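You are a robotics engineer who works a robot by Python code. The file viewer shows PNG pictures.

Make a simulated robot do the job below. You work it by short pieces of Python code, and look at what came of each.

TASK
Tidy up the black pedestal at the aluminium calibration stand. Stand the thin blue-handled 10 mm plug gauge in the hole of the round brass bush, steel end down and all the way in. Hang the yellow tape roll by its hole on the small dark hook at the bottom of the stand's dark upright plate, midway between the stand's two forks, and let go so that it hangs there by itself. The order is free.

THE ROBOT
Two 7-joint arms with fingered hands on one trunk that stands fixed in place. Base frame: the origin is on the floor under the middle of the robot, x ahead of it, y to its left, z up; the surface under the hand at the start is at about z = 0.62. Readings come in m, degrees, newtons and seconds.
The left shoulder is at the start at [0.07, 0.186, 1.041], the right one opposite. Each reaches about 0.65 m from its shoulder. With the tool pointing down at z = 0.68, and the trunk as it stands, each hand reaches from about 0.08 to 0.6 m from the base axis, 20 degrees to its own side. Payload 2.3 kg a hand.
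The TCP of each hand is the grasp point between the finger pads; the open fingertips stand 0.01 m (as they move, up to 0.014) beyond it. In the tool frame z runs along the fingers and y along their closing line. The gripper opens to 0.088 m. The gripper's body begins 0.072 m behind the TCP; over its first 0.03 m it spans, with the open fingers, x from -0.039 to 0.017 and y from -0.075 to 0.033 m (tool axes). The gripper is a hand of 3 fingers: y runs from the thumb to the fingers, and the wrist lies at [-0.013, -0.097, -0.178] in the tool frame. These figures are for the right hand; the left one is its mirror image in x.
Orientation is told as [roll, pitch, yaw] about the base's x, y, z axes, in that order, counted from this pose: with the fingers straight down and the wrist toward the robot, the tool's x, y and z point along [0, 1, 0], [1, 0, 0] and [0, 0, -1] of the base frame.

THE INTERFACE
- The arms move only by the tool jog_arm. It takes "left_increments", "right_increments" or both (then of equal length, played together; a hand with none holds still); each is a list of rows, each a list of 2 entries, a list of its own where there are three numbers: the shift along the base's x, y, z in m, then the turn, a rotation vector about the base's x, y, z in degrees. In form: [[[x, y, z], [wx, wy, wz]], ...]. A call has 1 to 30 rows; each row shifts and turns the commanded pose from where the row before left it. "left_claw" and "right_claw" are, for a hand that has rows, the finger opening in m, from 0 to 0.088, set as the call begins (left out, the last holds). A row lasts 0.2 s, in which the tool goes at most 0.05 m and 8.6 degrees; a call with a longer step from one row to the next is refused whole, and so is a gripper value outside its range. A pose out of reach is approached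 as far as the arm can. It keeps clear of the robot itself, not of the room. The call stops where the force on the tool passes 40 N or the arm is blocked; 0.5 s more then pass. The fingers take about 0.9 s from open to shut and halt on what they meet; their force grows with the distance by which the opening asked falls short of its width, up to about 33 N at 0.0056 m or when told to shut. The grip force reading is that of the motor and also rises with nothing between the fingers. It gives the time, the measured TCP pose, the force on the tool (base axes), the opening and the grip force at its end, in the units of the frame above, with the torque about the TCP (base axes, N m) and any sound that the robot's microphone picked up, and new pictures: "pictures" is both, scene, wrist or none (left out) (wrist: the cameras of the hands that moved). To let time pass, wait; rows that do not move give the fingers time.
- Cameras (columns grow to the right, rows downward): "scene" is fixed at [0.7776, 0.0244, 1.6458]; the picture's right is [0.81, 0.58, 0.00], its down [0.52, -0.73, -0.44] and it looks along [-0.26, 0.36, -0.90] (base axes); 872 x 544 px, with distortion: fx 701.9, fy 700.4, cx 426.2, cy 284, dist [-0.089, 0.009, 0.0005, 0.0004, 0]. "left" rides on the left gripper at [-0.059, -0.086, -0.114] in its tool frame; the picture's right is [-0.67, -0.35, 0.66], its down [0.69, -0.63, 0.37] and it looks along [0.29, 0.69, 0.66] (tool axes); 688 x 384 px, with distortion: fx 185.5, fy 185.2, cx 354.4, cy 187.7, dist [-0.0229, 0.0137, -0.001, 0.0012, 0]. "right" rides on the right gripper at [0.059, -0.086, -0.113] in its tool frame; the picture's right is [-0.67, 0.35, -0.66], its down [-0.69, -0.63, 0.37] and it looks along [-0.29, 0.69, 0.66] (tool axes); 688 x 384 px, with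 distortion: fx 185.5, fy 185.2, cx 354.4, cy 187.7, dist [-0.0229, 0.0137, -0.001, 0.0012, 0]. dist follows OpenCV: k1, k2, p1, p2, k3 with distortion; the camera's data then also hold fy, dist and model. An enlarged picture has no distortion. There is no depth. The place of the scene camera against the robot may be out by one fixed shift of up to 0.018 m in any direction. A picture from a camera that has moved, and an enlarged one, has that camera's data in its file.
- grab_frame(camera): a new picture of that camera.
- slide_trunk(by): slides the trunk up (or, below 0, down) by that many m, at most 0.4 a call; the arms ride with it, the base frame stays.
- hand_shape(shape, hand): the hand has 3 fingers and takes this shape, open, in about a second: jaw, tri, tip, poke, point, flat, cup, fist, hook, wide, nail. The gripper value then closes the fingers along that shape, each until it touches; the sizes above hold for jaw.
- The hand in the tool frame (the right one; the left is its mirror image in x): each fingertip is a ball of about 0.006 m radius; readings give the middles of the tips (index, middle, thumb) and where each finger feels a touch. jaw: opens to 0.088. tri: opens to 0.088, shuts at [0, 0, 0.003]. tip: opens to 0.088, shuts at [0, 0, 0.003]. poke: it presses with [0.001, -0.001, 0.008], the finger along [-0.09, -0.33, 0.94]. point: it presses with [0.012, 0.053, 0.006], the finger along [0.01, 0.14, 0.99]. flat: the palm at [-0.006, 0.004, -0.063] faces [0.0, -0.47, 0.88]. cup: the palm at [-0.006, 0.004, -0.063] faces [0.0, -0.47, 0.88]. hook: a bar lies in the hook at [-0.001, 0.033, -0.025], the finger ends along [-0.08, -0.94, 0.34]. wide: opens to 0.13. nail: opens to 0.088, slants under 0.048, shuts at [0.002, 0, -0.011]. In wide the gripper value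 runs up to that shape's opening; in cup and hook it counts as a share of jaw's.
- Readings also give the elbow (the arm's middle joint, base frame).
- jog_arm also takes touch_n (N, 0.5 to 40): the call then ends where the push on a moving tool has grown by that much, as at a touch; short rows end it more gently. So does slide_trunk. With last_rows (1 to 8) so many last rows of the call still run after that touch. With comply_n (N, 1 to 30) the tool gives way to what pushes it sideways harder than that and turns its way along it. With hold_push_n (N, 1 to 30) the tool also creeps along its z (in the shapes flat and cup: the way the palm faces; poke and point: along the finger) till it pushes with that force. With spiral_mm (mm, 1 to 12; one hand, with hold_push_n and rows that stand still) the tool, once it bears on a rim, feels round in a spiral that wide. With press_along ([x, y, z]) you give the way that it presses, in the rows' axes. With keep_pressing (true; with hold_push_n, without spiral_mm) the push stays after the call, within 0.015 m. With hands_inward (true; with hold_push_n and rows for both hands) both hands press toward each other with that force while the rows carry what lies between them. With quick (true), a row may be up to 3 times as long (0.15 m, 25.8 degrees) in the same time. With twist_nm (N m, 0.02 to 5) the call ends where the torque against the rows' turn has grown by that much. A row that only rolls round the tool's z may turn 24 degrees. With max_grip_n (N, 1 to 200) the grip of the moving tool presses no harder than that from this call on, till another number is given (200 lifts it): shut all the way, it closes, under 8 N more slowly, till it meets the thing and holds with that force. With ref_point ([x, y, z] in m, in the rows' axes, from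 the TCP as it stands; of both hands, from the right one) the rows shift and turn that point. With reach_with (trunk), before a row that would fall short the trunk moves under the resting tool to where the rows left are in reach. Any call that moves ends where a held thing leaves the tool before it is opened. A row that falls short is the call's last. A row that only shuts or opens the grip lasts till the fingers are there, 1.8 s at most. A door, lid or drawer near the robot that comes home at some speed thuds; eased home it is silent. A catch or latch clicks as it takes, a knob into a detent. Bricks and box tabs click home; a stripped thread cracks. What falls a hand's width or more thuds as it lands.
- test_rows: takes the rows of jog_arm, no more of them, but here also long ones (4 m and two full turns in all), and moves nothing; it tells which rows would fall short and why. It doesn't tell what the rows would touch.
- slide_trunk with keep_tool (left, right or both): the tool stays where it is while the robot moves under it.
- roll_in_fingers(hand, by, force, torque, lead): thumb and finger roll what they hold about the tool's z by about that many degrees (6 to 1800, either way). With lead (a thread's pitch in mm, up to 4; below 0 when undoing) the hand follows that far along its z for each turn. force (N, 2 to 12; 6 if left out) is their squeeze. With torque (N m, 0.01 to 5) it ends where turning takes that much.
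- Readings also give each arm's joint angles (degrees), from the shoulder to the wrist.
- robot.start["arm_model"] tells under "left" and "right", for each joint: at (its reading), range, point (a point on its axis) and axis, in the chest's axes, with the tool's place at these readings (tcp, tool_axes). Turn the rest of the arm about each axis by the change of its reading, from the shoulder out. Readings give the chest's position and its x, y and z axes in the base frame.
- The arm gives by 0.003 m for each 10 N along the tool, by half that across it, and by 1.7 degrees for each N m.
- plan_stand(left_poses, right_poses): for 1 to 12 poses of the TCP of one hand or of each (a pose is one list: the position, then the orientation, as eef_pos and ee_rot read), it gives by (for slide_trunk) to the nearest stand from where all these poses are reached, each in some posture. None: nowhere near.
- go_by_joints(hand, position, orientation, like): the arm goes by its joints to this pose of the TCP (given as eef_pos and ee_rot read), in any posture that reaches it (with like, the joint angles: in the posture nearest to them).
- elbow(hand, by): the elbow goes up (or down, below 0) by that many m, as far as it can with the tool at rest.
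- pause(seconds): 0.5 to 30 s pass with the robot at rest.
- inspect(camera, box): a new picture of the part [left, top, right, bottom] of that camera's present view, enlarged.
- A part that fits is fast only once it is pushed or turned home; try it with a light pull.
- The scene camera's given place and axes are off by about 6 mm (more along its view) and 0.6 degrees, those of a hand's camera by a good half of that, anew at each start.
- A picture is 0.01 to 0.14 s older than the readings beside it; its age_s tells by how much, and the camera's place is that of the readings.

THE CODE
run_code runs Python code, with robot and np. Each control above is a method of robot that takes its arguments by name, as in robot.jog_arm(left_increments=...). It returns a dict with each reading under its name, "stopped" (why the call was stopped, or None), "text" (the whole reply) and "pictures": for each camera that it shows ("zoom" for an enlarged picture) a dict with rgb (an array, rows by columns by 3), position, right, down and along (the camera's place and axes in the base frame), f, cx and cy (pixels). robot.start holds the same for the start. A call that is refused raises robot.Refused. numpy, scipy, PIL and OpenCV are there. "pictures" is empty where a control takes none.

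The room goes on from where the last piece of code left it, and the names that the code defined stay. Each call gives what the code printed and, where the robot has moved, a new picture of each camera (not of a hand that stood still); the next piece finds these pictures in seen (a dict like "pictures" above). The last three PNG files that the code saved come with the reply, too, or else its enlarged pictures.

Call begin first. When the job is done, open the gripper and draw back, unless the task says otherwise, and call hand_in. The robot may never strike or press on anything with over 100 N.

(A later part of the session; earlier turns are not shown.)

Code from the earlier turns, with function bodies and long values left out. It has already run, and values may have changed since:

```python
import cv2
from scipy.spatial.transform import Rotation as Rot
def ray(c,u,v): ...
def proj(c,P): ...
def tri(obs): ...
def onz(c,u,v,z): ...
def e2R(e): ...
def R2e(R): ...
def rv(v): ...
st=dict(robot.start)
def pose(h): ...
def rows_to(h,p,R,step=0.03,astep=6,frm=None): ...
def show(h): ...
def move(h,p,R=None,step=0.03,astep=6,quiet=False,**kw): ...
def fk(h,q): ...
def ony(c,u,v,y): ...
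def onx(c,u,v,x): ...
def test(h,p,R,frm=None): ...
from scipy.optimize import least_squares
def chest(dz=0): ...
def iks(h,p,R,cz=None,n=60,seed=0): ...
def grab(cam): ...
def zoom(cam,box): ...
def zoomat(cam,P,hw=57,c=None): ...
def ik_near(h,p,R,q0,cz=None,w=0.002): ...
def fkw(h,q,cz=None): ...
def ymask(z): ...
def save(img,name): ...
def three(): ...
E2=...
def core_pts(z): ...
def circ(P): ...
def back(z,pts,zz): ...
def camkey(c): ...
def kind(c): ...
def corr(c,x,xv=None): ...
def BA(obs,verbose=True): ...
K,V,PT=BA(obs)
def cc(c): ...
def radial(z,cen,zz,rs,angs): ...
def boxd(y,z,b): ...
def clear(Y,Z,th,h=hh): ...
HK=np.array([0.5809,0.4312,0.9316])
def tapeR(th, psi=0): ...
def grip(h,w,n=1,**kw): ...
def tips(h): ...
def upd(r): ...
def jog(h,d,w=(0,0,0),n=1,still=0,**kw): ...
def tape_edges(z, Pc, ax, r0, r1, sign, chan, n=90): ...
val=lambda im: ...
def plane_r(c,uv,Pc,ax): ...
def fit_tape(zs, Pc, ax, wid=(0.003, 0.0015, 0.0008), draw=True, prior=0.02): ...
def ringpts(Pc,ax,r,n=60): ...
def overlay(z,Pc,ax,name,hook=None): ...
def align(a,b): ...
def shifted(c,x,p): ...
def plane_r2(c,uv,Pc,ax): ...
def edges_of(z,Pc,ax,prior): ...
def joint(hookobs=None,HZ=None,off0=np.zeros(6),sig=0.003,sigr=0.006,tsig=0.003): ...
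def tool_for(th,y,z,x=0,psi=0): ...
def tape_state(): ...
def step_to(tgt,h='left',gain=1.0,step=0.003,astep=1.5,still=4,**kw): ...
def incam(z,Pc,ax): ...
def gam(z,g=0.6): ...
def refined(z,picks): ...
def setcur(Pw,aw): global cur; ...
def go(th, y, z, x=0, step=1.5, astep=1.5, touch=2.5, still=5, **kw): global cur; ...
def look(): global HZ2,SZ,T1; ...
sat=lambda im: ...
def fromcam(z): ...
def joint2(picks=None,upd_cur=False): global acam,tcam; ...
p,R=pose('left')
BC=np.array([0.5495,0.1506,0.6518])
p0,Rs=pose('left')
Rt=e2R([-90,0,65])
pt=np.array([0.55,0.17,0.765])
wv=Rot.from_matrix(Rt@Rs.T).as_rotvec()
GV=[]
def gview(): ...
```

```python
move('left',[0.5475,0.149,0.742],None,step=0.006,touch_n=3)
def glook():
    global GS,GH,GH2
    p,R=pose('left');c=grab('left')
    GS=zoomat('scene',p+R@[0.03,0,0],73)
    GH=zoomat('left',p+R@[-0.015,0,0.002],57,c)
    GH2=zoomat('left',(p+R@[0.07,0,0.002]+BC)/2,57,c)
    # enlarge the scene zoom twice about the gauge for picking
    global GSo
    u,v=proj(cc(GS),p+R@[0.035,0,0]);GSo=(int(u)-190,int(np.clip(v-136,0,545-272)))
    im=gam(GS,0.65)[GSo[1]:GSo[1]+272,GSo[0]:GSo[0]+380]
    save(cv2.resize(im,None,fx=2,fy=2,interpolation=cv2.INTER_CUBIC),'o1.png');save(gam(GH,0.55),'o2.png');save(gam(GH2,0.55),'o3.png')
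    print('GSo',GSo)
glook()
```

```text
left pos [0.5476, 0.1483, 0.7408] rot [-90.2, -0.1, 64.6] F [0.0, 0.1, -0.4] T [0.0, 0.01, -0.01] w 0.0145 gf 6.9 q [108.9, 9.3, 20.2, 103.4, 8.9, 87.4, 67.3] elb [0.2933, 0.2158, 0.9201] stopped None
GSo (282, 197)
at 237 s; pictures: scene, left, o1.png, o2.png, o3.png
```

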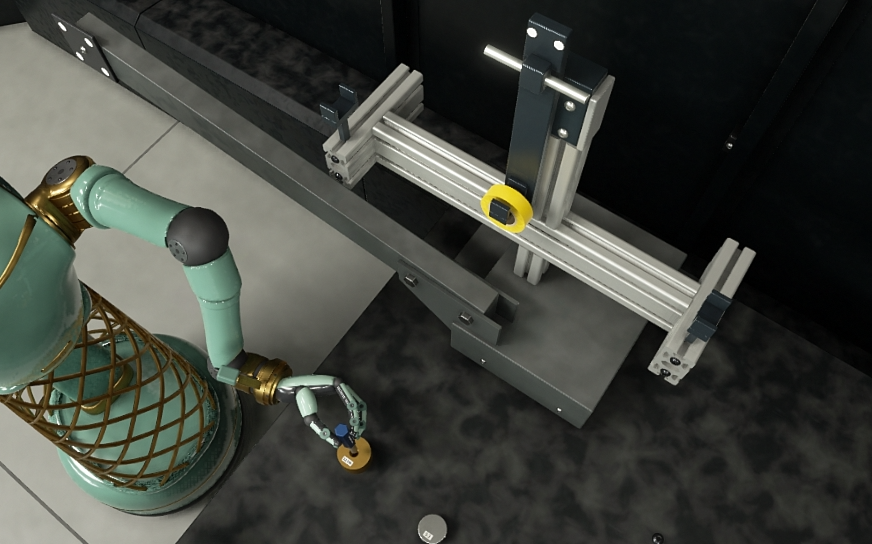

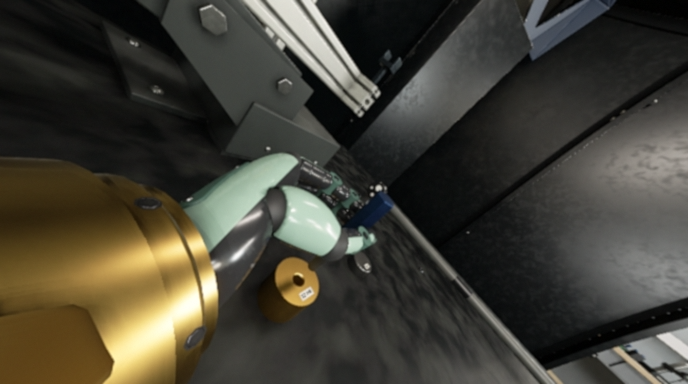

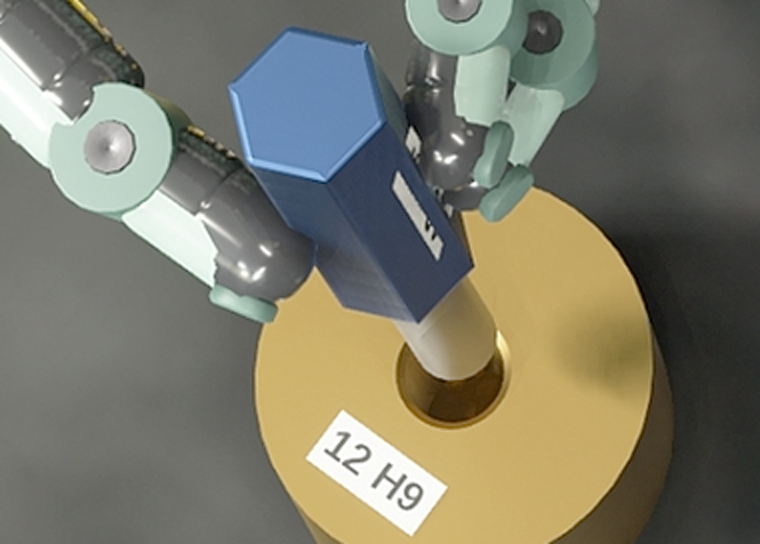

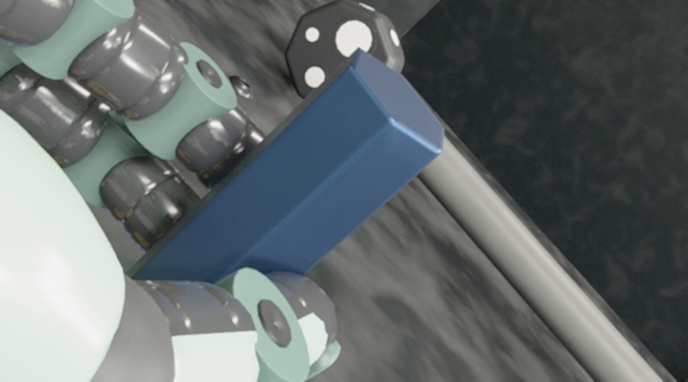

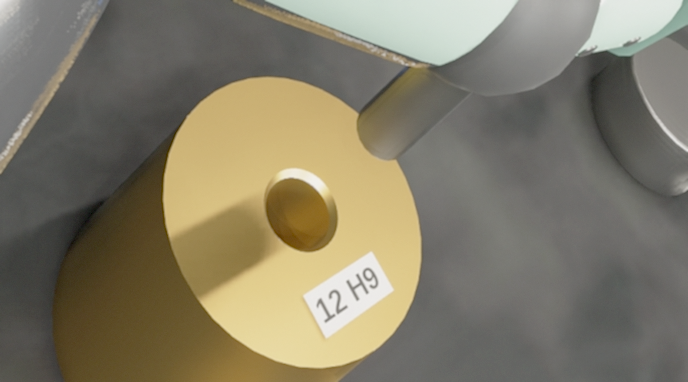

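```python
def S2(u,v): return (GSo[0]+(u+0.5)/2-0.5,GSo[1]+(v+0.5)/2-0.5)
def gfit(sp,hp,hp2,slab,hlab):
    p,R=pose('left')
    def model(x):
        Rg_=Rot.from_rotvec([x[3],x[4],0]).as_matrix()@Rot.from_rotvec([0,0,x[5]]).as_matrix()
        tip=x[:3];M={'tip':tip};rr=x[6]
        for i in range(6):
            a=-np.pi/3*i
            v=np.array([np.cos(a),np.sin(a),0])*rr
            M['V%d'%(i+1)]=tip+Rg_@(v+[0,0,0.0995]);M['V%db'%(i+1)]=tip+Rg_@(v+[0,0,0.040])
        return M,Rg_
    def f(x):
        M,_=model(x);xo=x[7:13];xs=np.r_[x[13:15],0,0,0,0]
        cs=shifted(GS,xs,p);c1=shifted(GH,xo,p);c2=shifted(GH2,xo,p)
        r=[xo[:3]/0.001,xo[3:]/0.003,x[13:15]/0.001]
        r+=[(proj(cs,M[k])-S2(u,v))/(1.0) for k,u,v in sp]+[(proj(c1,M[k])-[u,v])/2 for k,u,v in hp]+[(proj(c2,M[k])-[u,v])/2 for k,u,v in hp2]
        PP=dict(PT);PP['hole']=BC
        r+=[(proj(cs,PP[k])-S2(u,v))/1.0 for k,u,v in slab]+[(proj(c2,PP[k])-[u,v])/1.5 for k,u,v in hlab]
        return np.concatenate(r)
    r=least_squares(f,np.r_[p+R@[0.068,0,0.002],0,0,np.radians(140),0.0082,np.zeros(8)],loss='soft_l1',x_scale=[1e-3]*3+[1e-2]*3+[1e-3]*9)
    M,Rg_=model(r.x);up=Rg_[:,2]
    print('cost %.1f'%r.cost,'tip-hole mm',((M['tip']-BC)*1e3).round(1),'up',up,'lean deg',np.degrees(up[:2]).round(1),'hexR',r.x[6],'off',(r.x[7:10]*1e3).round(1),'scene off',(r.x[13:15]*1e3).round(1))
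    print('res',r.fun[8:].round(1))
    print('tip in tool',R.T@(M['tip']-p),R.T@-up)
    return M['tip'],up
tip,up=gfit([('V1',290,27),('V2',367,43),('V3',387,123),('V4',326,182),('V5',246,164),('V6',229,86),('V3b',474,266),('V4b',418,322),('V5b',343,307),('tip',453,338)],
 [('V1',359,50),('V6',391,120),('V5',441,152)],[('tip',381,134)],
 [('lTL',343,410),('lTR',447,485),('lBR',411,536),('lBL',306,459),('hole',453,371)],
 [('lTL',303,293),('lTR',372,252),('lBR',393,291),('lBL',326,337),('hole',301,210)])
```

```text
cost 19.2 tip-hole mm [ 2.1  0.7 19.7] up [-0.0561 -0.0147  0.9983] lean deg [-3.2 -0.8] hexR 0.008899874154772147 off [-0.4 -0.3 -0.9] scene off [ 0.4 -0.1]
res [-0.4 -0.4  0.4  0.5 -0.2 -0.6  0.2  0.1  0.6  0.1  0.   0.  -0.3  0.1
 -0.7  0.8 -0.6 -0.4  0.6 -0.2 -4.2  7.5  1.2 -0.1  0.1 -0.6  0.  -0.8
 -0.7  0.1  0.1  1.3 -0.  -0.5  0.2  0.   0.6 -0.4 -0.6  2.9 -0.6 -0.3
  0.7 -1.2 -0.1  1.7  0.8 -0.8]
tip in tool [0.0693 0.0043 0.0021] [0.9985 0.0356 0.0409]
at 237 s; pictures: none, as the robot has not moved
```

```python
def gfix(tip,up,hgt,**kw):
    p,R=pose('left');w=Rot.from_matrix(align(up,np.array([0,0,1.]))).as_rotvec(degrees=True)
    d=BC+[0,0,hgt]-tip;n=int(max(2,np.ceil(np.linalg.norm(d)/0.002),np.ceil(np.linalg.norm(w)/0.7)))
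    r=jog('left',d,w,n,4,ref_point=(tip-p).tolist(),touch_n=2.5,**kw);show('left');return r
gfix(tip,up,0.006)
glook()
```

```text
left pos [0.5498, 0.1501, 0.728] rot [-87.5, 2.0, 64.7] F [0.1, -0.5, -0.5] T [-0.01, 0.0, 0.01] w 0.0145 gf 7.5 q [108.2, 9.6, 20.7, 102.8, 9.8, 84.2, 66.9] elb [0.29, 0.217, 0.9165] stopped None
GSo (281, 194)
at 240 s; pictures: scene, left, o1.png, o2.png, o3.png
```

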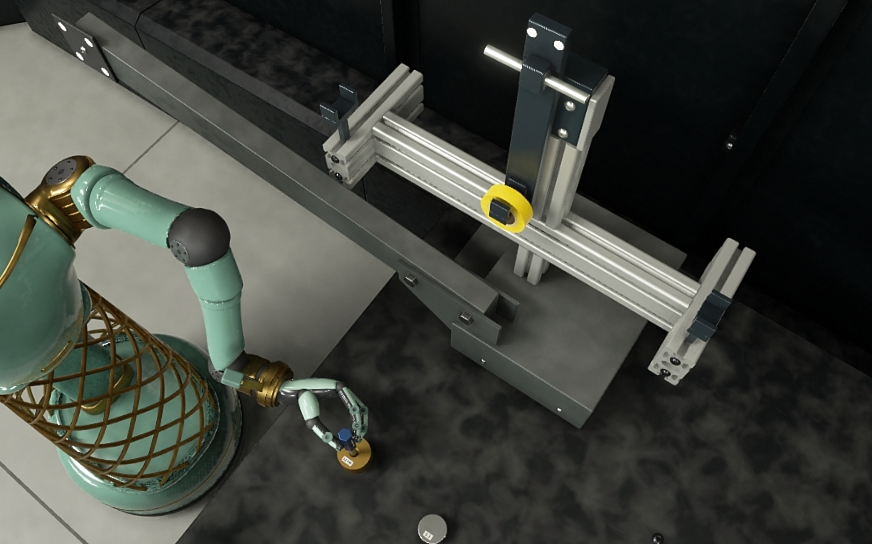

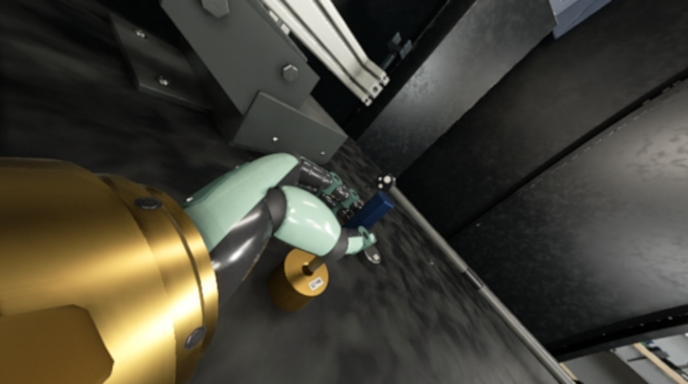

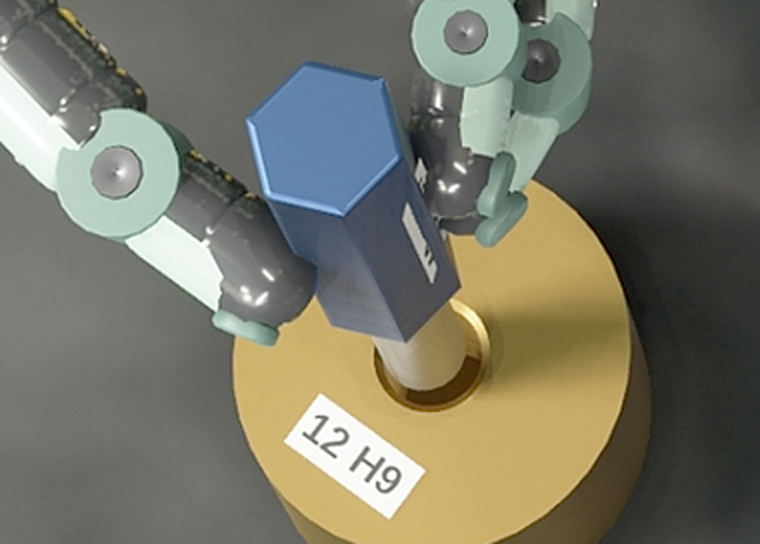

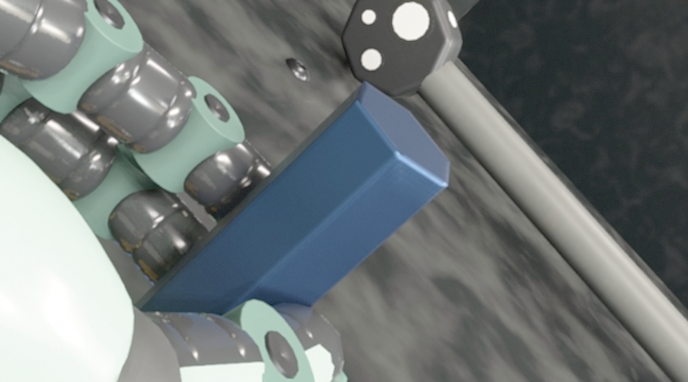

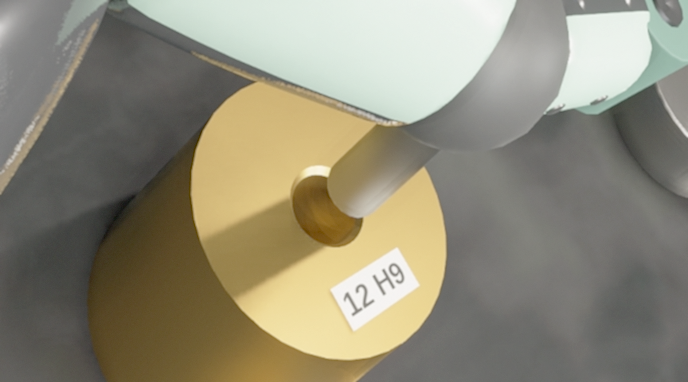

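```python
tip,up=gfit([('V1',307,61),('V2',384,77),('V3',403,157),('V4',342,217),('V5',264,199),('V6',247,120),('V3b',461,285),('V4b',406,341),('V5b',331,326),('tip',424,348)],
 [('V1',365,82),('V6',397,152)],[('tip',352,192)],
 [('lTL',322,394),('lTR',426,469),('lBR',390,520),('lBL',284,443),('hole',431,354)],
 [('lTL',330,290),('lTR',397,247),('lBR',420,285),('lBL',353,331),('hole',327,206)])
e=(tip-BC)*1e3
if np.hypot(*e[:2])<2 and np.degrees(np.hypot(*up[:2]))<2:
    gfix(tip,up,0.002)
    for i in range(4):
        r=jog('left',[0,0,-0.003],n=3,still=3,touch_n=2.5);print(st['left_eef_pos'],st.get('left_mean force'),st['left_gripper_width'])
        if r['stopped'] or st['left_mean force'][2]>0.5: break
    glook()
```

```text
cost 18.3 tip-hole mm [ 0.1 -0.7  6.1] up [-0.0023 -0.0017  1.    ] lean deg [-0.1 -0.1] hexR 0.008913181956113311 off [1.3 1.5 0.2] scene off [ 0.3 -0.1]
res [-0.8 -0.1 -0.   1.1  0.3 -0.1  1.1 -0.2  0.6 -0.6 -0.5 -0.1 -0.1  0.5
 -0.5  0.8 -0.3 -0.6  0.1 -0.1 -3.9  7.2  1.6 -0.6  0.  -1.9 -0.8 -0.1
 -0.   1.1 -0.2 -0.7  0.6 -0.2  0.9  0.  -0.5  0.4 -0.2  0.1 -0.  -0.5
  0.2  0.8  0.7 -1. ]
tip in tool [0.07   0.0021 0.003 ] [0.9983 0.0374 0.0449]
left pos [0.5492, 0.1493, 0.7237] rot [-87.5, 2.0, 64.7] F [-0.5, -0.1, -0.4] T [0.02, 0.01, 0.02] w 0.014 gf 6.9 q [107.3, 9.5, 20.5, 102.1, 9.5, 84.4, 67.1] elb [0.2908, 0.2168, 0.9141] stopped None
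[0.5497, 0.1499, 0.7204] [0.05, 0.25, -0.5] 0.0133
[0.55, 0.1505, 0.7178] [0.05, 0.27, -0.45] 0.0132
[0.5494, 0.1493, 0.7138] [0.13, 0.43, -0.71] 0.0129
[0.5493, 0.1513, 0.7124] [-0.05, -0.09, -0.51] 0.0143
GSo (284, 192)
at 248 s; pictures: scene, left, o1.png, o2.png, o3.png
```

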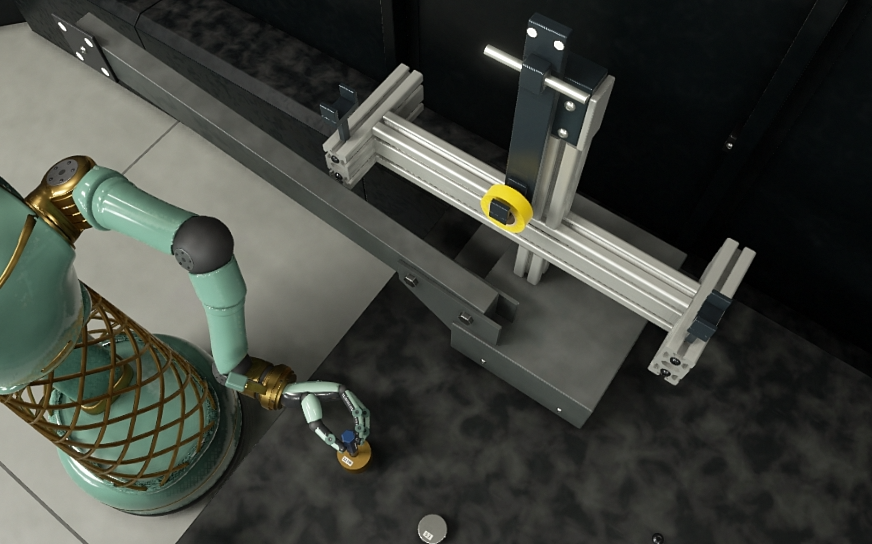

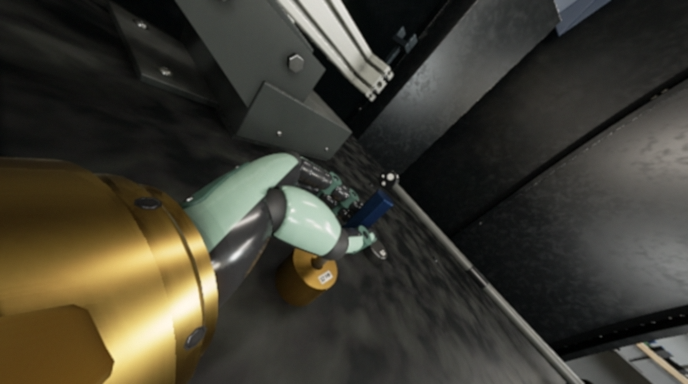

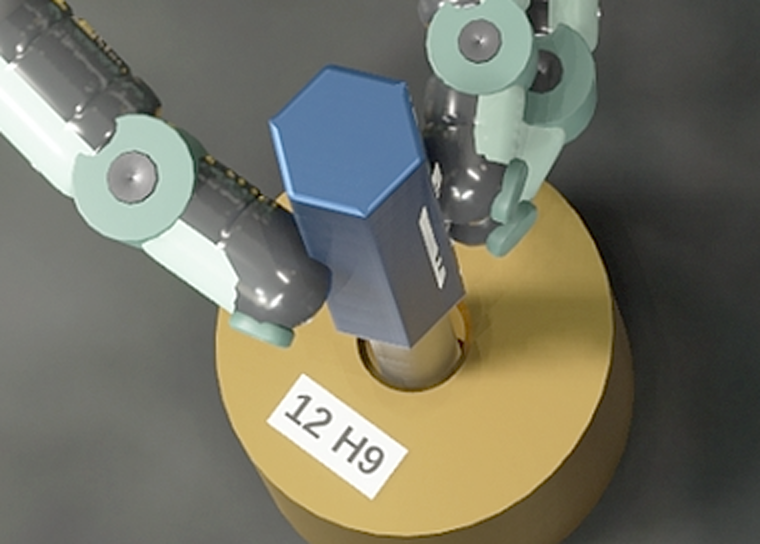

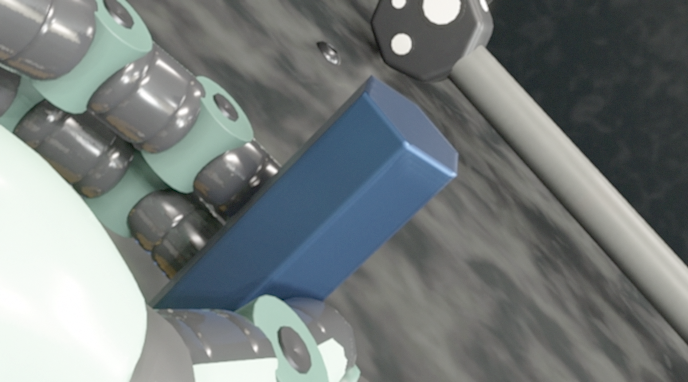

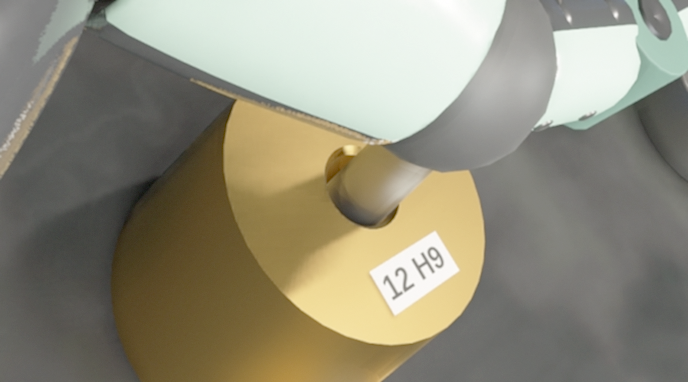

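```python
jog('left',[0,0.0003,-0.002],n=2,still=2,touch_n=2.5)
for i in range(13):
    r=jog('left',[0,0,-0.002],n=2,still=4,touch_n=2.8);F=st.get('left_mean force',st['left_wrist_force']);print(st['left_eef_pos'],F,st['left_gripper_width'],st.get('left_touch'))
    if r['stopped'] or F[2]>0.6 or np.hypot(F[0],F[1])>2: break
show('left')
glook()
```

```text
[0.5506, 0.1511, 0.708] [-0.05, 0.08, -0.6] 0.0144 [[-0.0041, 0.0076, 0.0019], [0.01, 0.0081, 0.0023], [-0.0003, -0.0084, 0.0029]]
[0.55, 0.1513, 0.706] [0.12, 0.01, -1.17] 0.0146 [[-0.0041, 0.0074, 0.0024], [0.0089, 0.0081, 0.0027], [0.0001, -0.0081, 0.0028]]
[0.5499, 0.1521, 0.703] [0.22, 0.2, -0.86] 0.0146 [[-0.0035, 0.0084, 0.0023], [0.01, 0.0088, 0.0018], [0.0005, -0.0078, 0.0024]]
[0.549, 0.1508, 0.7008] [-0.06, 0.15, -0.28] 0.0137 [[-0.0057, 0.0082, 0.0028], [0.0098, 0.0085, 0.0021], [0.0005, -0.0081, 0.0029]]
[0.5491, 0.1517, 0.7004] [-0.55, 0.15, -0.77] 0.0163 [[-0.0048, 0.008, 0.0022], [0.0092, 0.0085, 0.0016], [0.0002, -0.0076, 0.0021]]
[0.5493, 0.1519, 0.6988] [0.06, -0.17, -0.73] 0.0163 [[-0.005, 0.0085, 0.0024], [0.0101, 0.0077, 0.0012], [0.0003, -0.0077, 0.0018]]
[0.5507, 0.1503, 0.6958] [0.07, -0.02, -0.3] 0.0163 [[-0.0052, 0.0076, 0.0019], [0.0086, 0.0077, 0.0005], [-0.0008, -0.0082, 0.0018]]
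STOP stopped in row 4 (left hand): the force on the tool changed by as much as was asked; the commanded pose now lies on the row's line, as far along as the tool got
[0.5494, 0.1509, 0.6935] [0.32, 0.5, 2.08] 0.0165 [[-0.0047, 0.0072, 0.0023], [0.0083, 0.008, 0.0009], [-0.0003, -0.0085, 0.0021]]
left pos [0.5494, 0.1509, 0.6935] rot [-87.6, 2.1, 64.7] F [-0.2, 0.4, 2.3] T [0.02, 0.01, 0.01] w 0.0165 gf 7.0 q [100.6, 8.5, 19.9, 96.3, 7.8, 84.9, 68.6] elb [0.2979, 0.215, 0.8866] stopped stopped in row 4 (left hand): the force on the tool changed by as much as was asked; the commanded pose now lies on the row's line, as far along as the tool got
GSo (286, 195)
at 260 s; pictures: scene, left, o1.png, o2.png, o3.png
```

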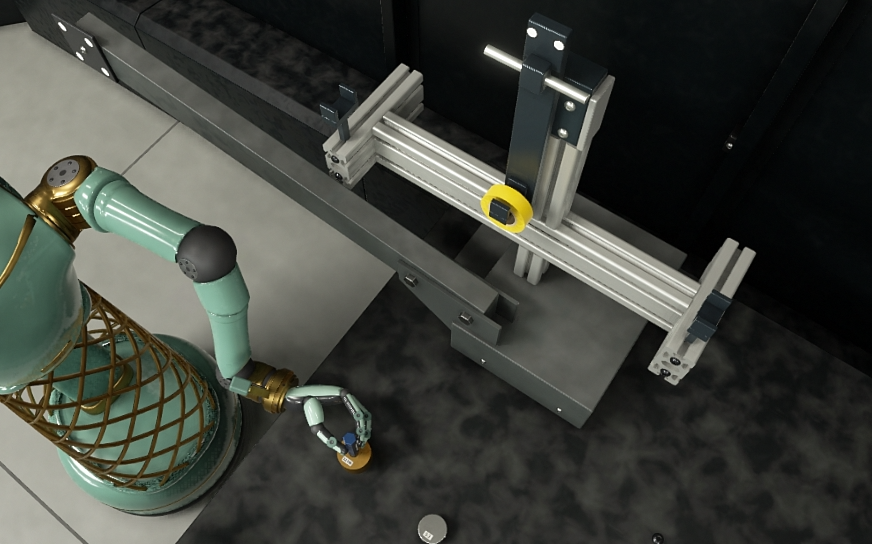

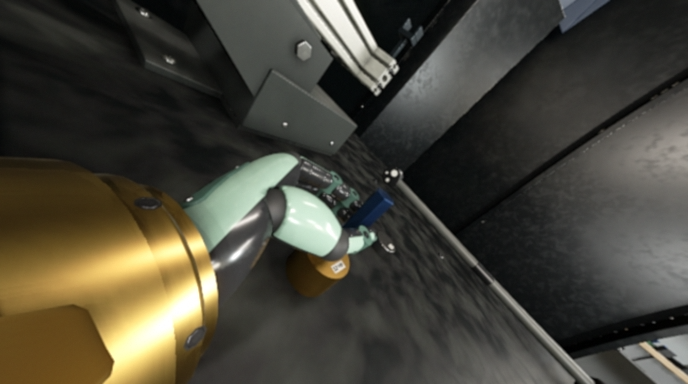

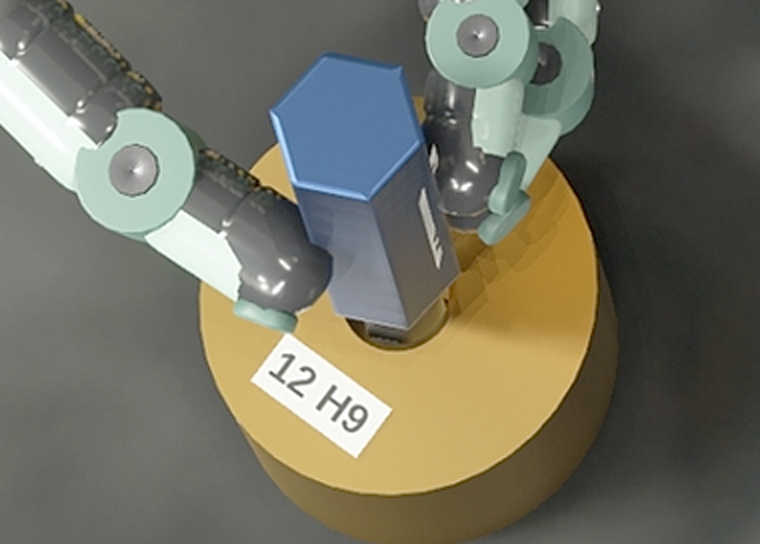

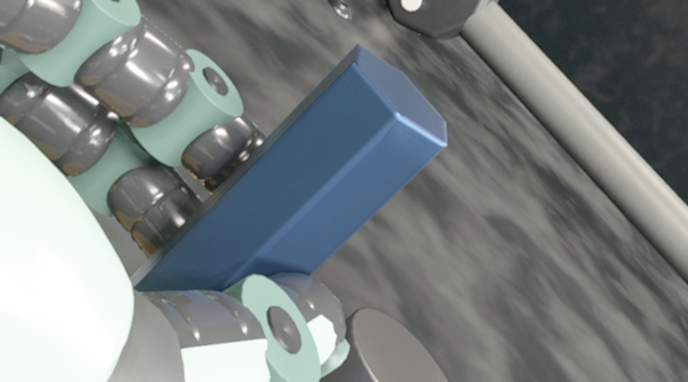

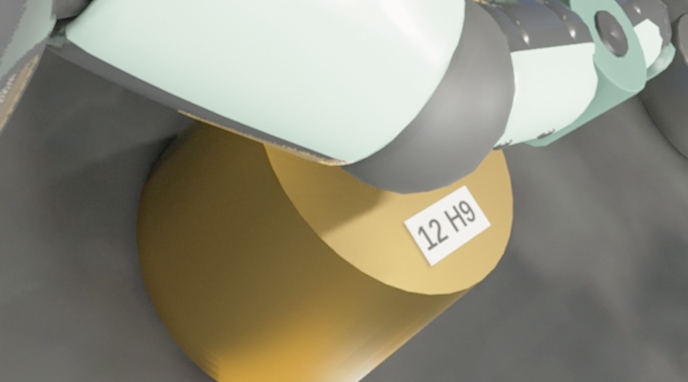

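```python
jog('left',[0,0,0.0003],still=2)
grip('left',0.024,3);show('left')
grip('left',0.06,4);show('left');print(st.get('left_touch'))
p,R=pose('left');b=-R[:,2];b[2]=0;b/=np.linalg.norm(b)
jog('left',b*0.03+[0,0,0.004],n=6,touch_n=3);show('left')
jog('left',b*0.025+[0,0,0.012],n=4,touch_n=4);show('left')
upd(robot.pause(seconds=2))
K1=zoomat('left',BC+[0,0,0.018],80)
K2=zoomat('scene',BC+[0,0,0.02],73)
im=gam(E2,0.45)[130:260,250:420];save(cv2.resize(im,None,fx=4,fy=4,interpolation=cv2.INTER_CUBIC),'o3.png')
save(gam(K1,0.7),'o1.png');save(gam(K2,0.7),'o2.png')
```

```text
left pos [0.5492, 0.1505, 0.6938] rot [-87.6, 2.1, 64.7] F [0.2, -0.5, -0.2] T [0.03, 0.0, -0.02] w 0.0223 gf 0.0 q [100.7, 8.4, 20.0, 96.6, 7.8, 85.1, 68.6] elb [0.2975, 0.212, 0.8866] stopped None
left pos [0.5492, 0.1505, 0.6938] rot [-87.6, 2.1, 64.7] F [-0.1, 0.1, -0.1] T [-0.01, 0.01, 0.01] w 0.0611 gf 0.0 q [100.7, 8.4, 20.0, 96.6, 7.8, 85.1, 68.6] elb [0.2975, 0.212, 0.8866] stopped None
None
left pos [0.5225, 0.164, 0.6987] rot [-87.5, 2.0, 64.7] F [0.5, 0.5, -0.1] T [0.02, 0.0, -0.03] w 0.0611 gf 0.1 q [103.1, 11.3, 18.0, 106.4, 5.6, 91.6, 70.6] elb [0.2984, 0.226, 0.8986] stopped None
left pos [0.4994, 0.1748, 0.7102] rot [-87.6, 2.0, 64.7] F [-0.4, -0.5, -0.3] T [0.03, -0.02, 0.0] w 0.0611 gf 0.2 q [106.6, 13.8, 16.0, 115.3, 3.9, 96.4, 71.5] elb [0.2902, 0.2333, 0.9113] stopped None
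at 269 s; pictures: scene, left, o3.png, o1.png, o2.png
```

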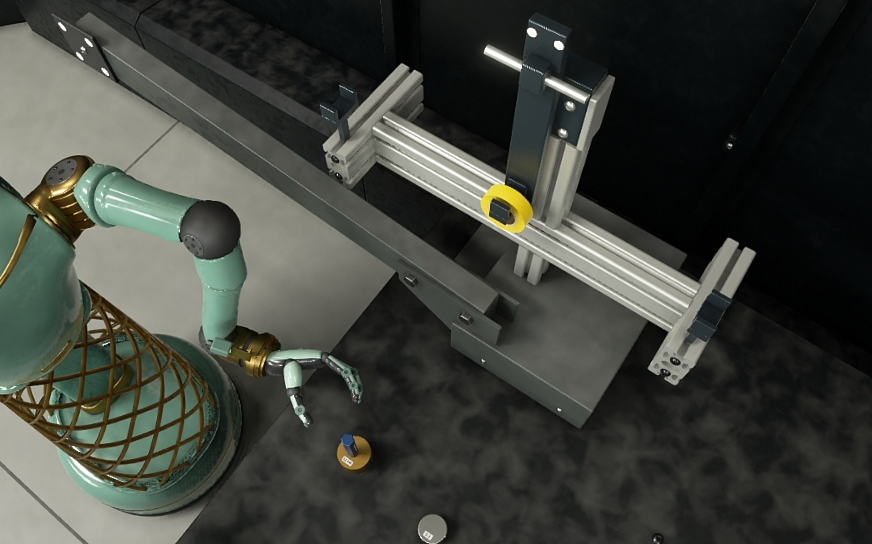

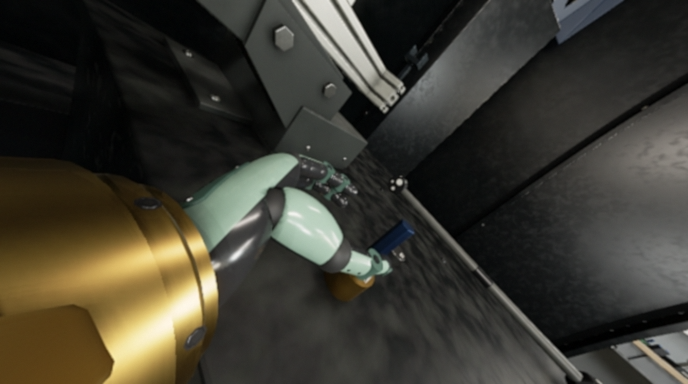

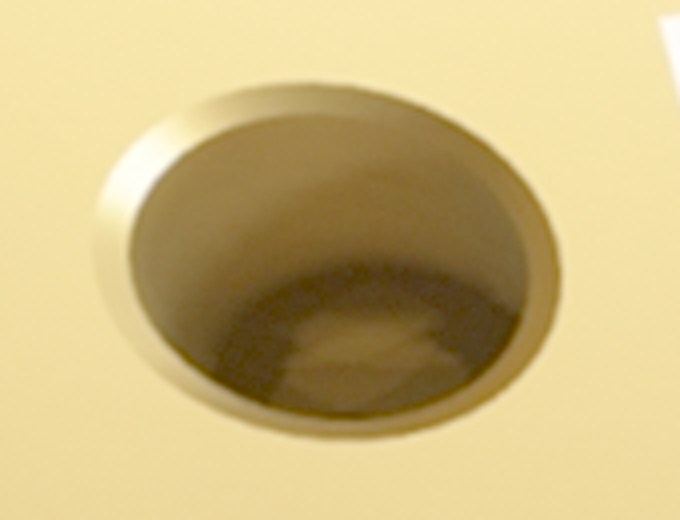

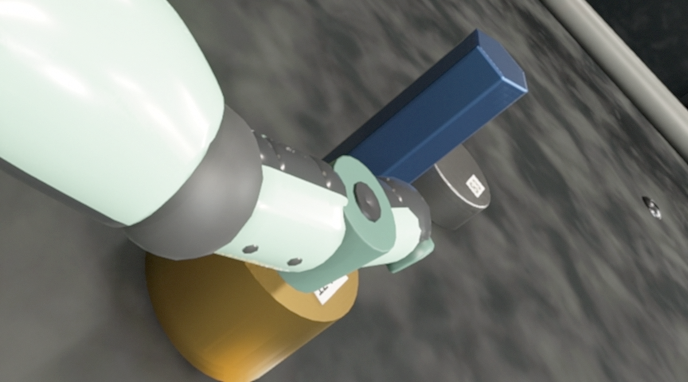

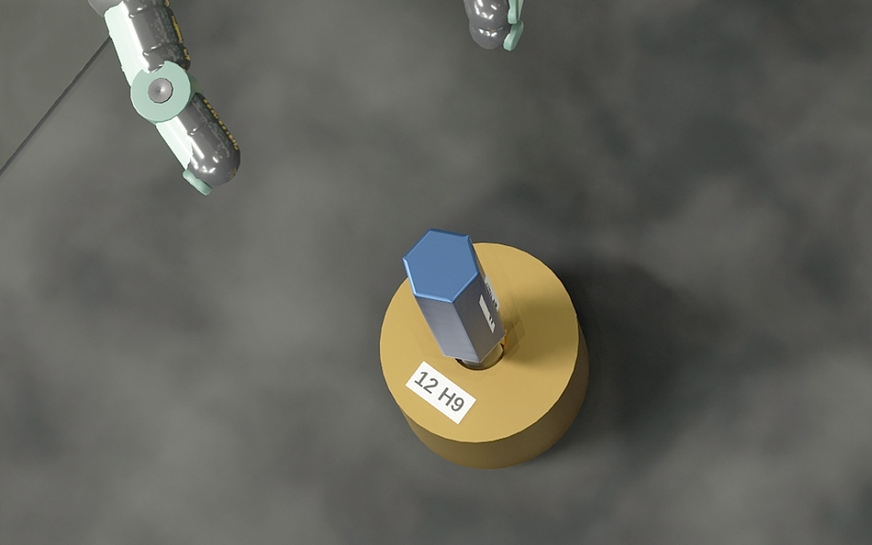

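```python
for a,b in [((403,259),(502,77)),((430,228),(477,29)),((416,294),(527,91))]:
    print(tri([(cc(K2),*a),(cc(K1),*b)]))
def wall(z,u,v,r=0.006):
    o,d=ray(cc(z),u,v);q=o[:2]-BC[:2];A=d[:2]@d[:2];B=2*q@d[:2];C=q@q-r*r
    return o+d*(-B+np.sqrt(B*B-4*A*C))/(2*A)
print('floor edge',wall(E2,345,195),wall(E2,345,201),'cam',cc(E2)['position'])
print('label shift',proj(cc(K2),PT['lTL']),proj(cc(K2),PT['lBR']))
# lift away and look from the front
jog('left',[-0.01,0.0,0.06],n=6,touch_n=5);show('left')
K3=zoomat('left',BC+[0,0,0.018],65)
save(gam(K3,0.7),'o1.png')
```

```text
(array([0.5403, 0.1468, 0.7248]), [0.0002, 0.0002])
(array([0.5414, 0.1568, 0.7271]), [0.0015, 0.0015])
(array([0.5477, 0.1417, 0.725 ]), [0.0003, 0.0003])
floor edge [0.5554 0.1497 0.6267] [0.5555 0.1501 0.6224] cam [0.4964 0.1403 0.8628]
label shift [424.0576 362.0621] [458.7273 424.4428]
left pos [0.4904, 0.1751, 0.7713] rot [-87.6, 2.2, 64.7] F [-0.2, -0.5, 0.1] T [-0.01, -0.02, 0.0] w 0.0611 gf 0.1 q [122.0, 17.0, 16.8, 127.7, 7.1, 93.9, 67.7] elb [0.2721, 0.2481, 0.9678] stopped None
at 272 s; pictures: scene, left, o1.png
```

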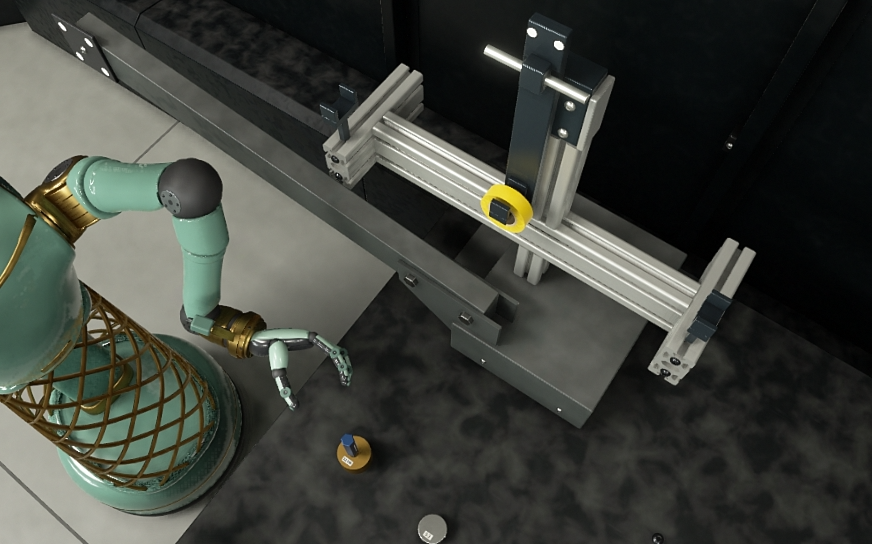

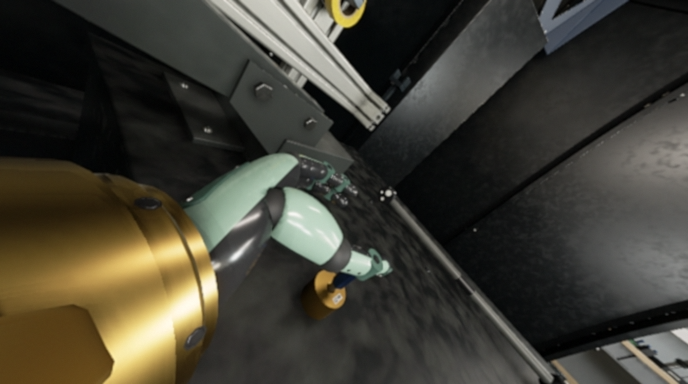

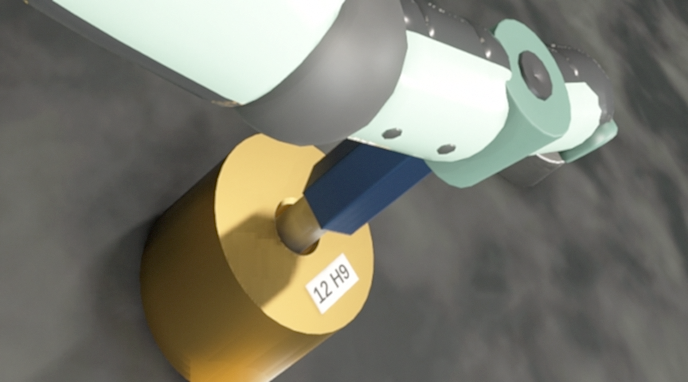

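```python
grip('left',0.088,2,max_grip_n=200)
upd(robot.slide_trunk(by=0.12));show('left');show('right')
upd(robot.pause(seconds=3))
a=zoomat('scene',HK+[0,0,0.02],73)
b=zoom('scene',[300,400,500,544])
```

```text
left pos [0.49, 0.1738, 0.8908] rot [-87.6, 2.2, 64.7] F [1.1, 0.4, -0.5] T [0.02, -0.04, -0.01] w 0.0814 gf 0.0 q [121.8, 16.3, 16.6, 127.5, 7.4, 94.1, 68.4] elb [0.2683, 0.2452, 1.0876] stopped None
right pos [0.3784, -0.2007, 0.961] rot [0.0, 0.2, 0.1] F [0.0, -0.1, 0.5] T [0.02, -0.03, -0.03] w 0.0874 gf 0.1 q [154.1, 58.5, 56.2, 120.7, 96.9, 74.4, -123.0] elb [0.1416, -0.3735, 1.1041] stopped None
at 283 s; pictures: scene, right, left, 412_zoom.png, 413_zoom.png
```

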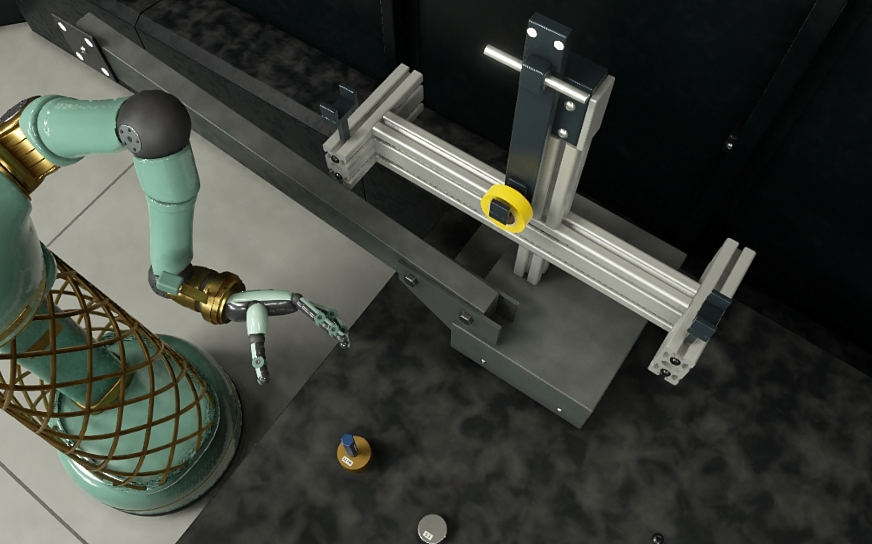

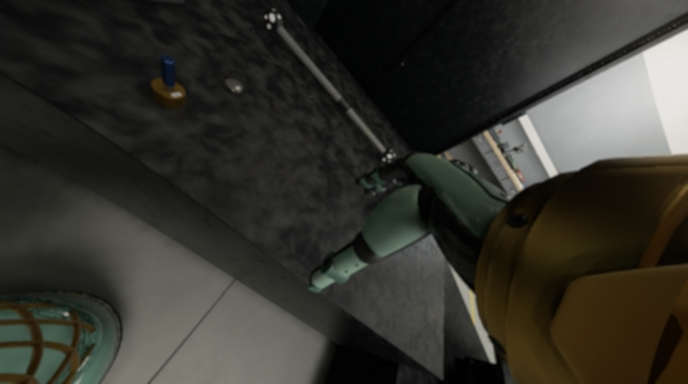

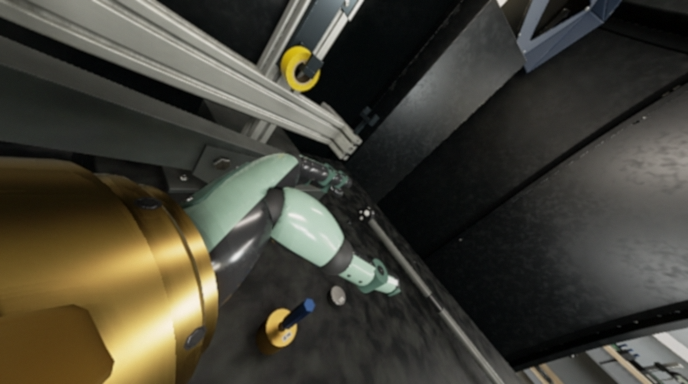

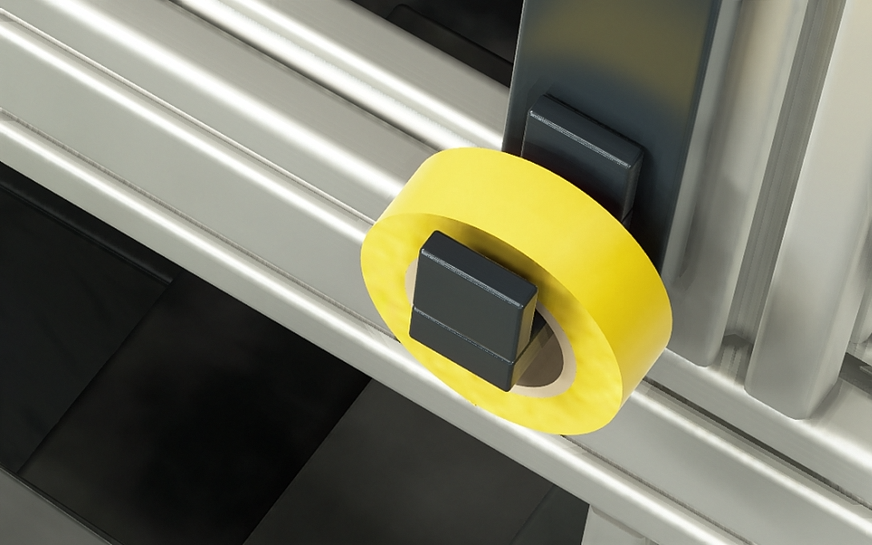

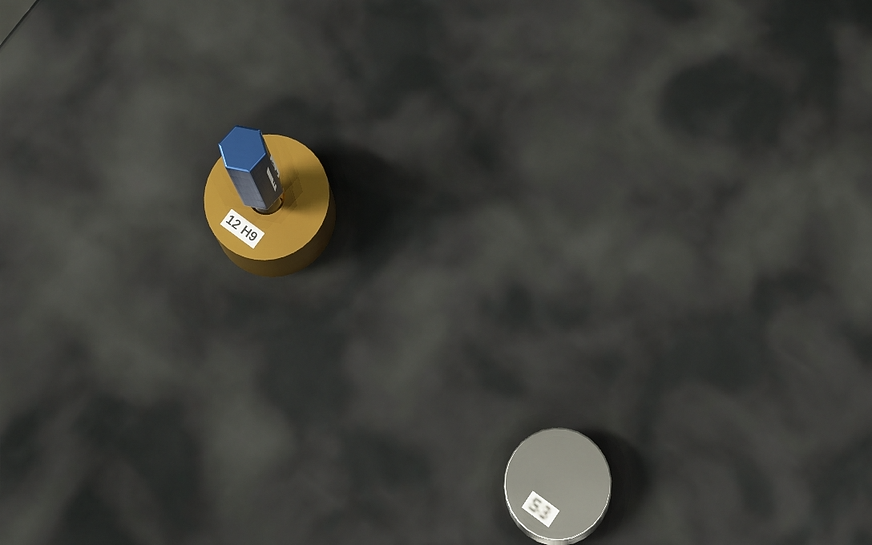

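Request:
hand_in()

```text
Handed in.
```

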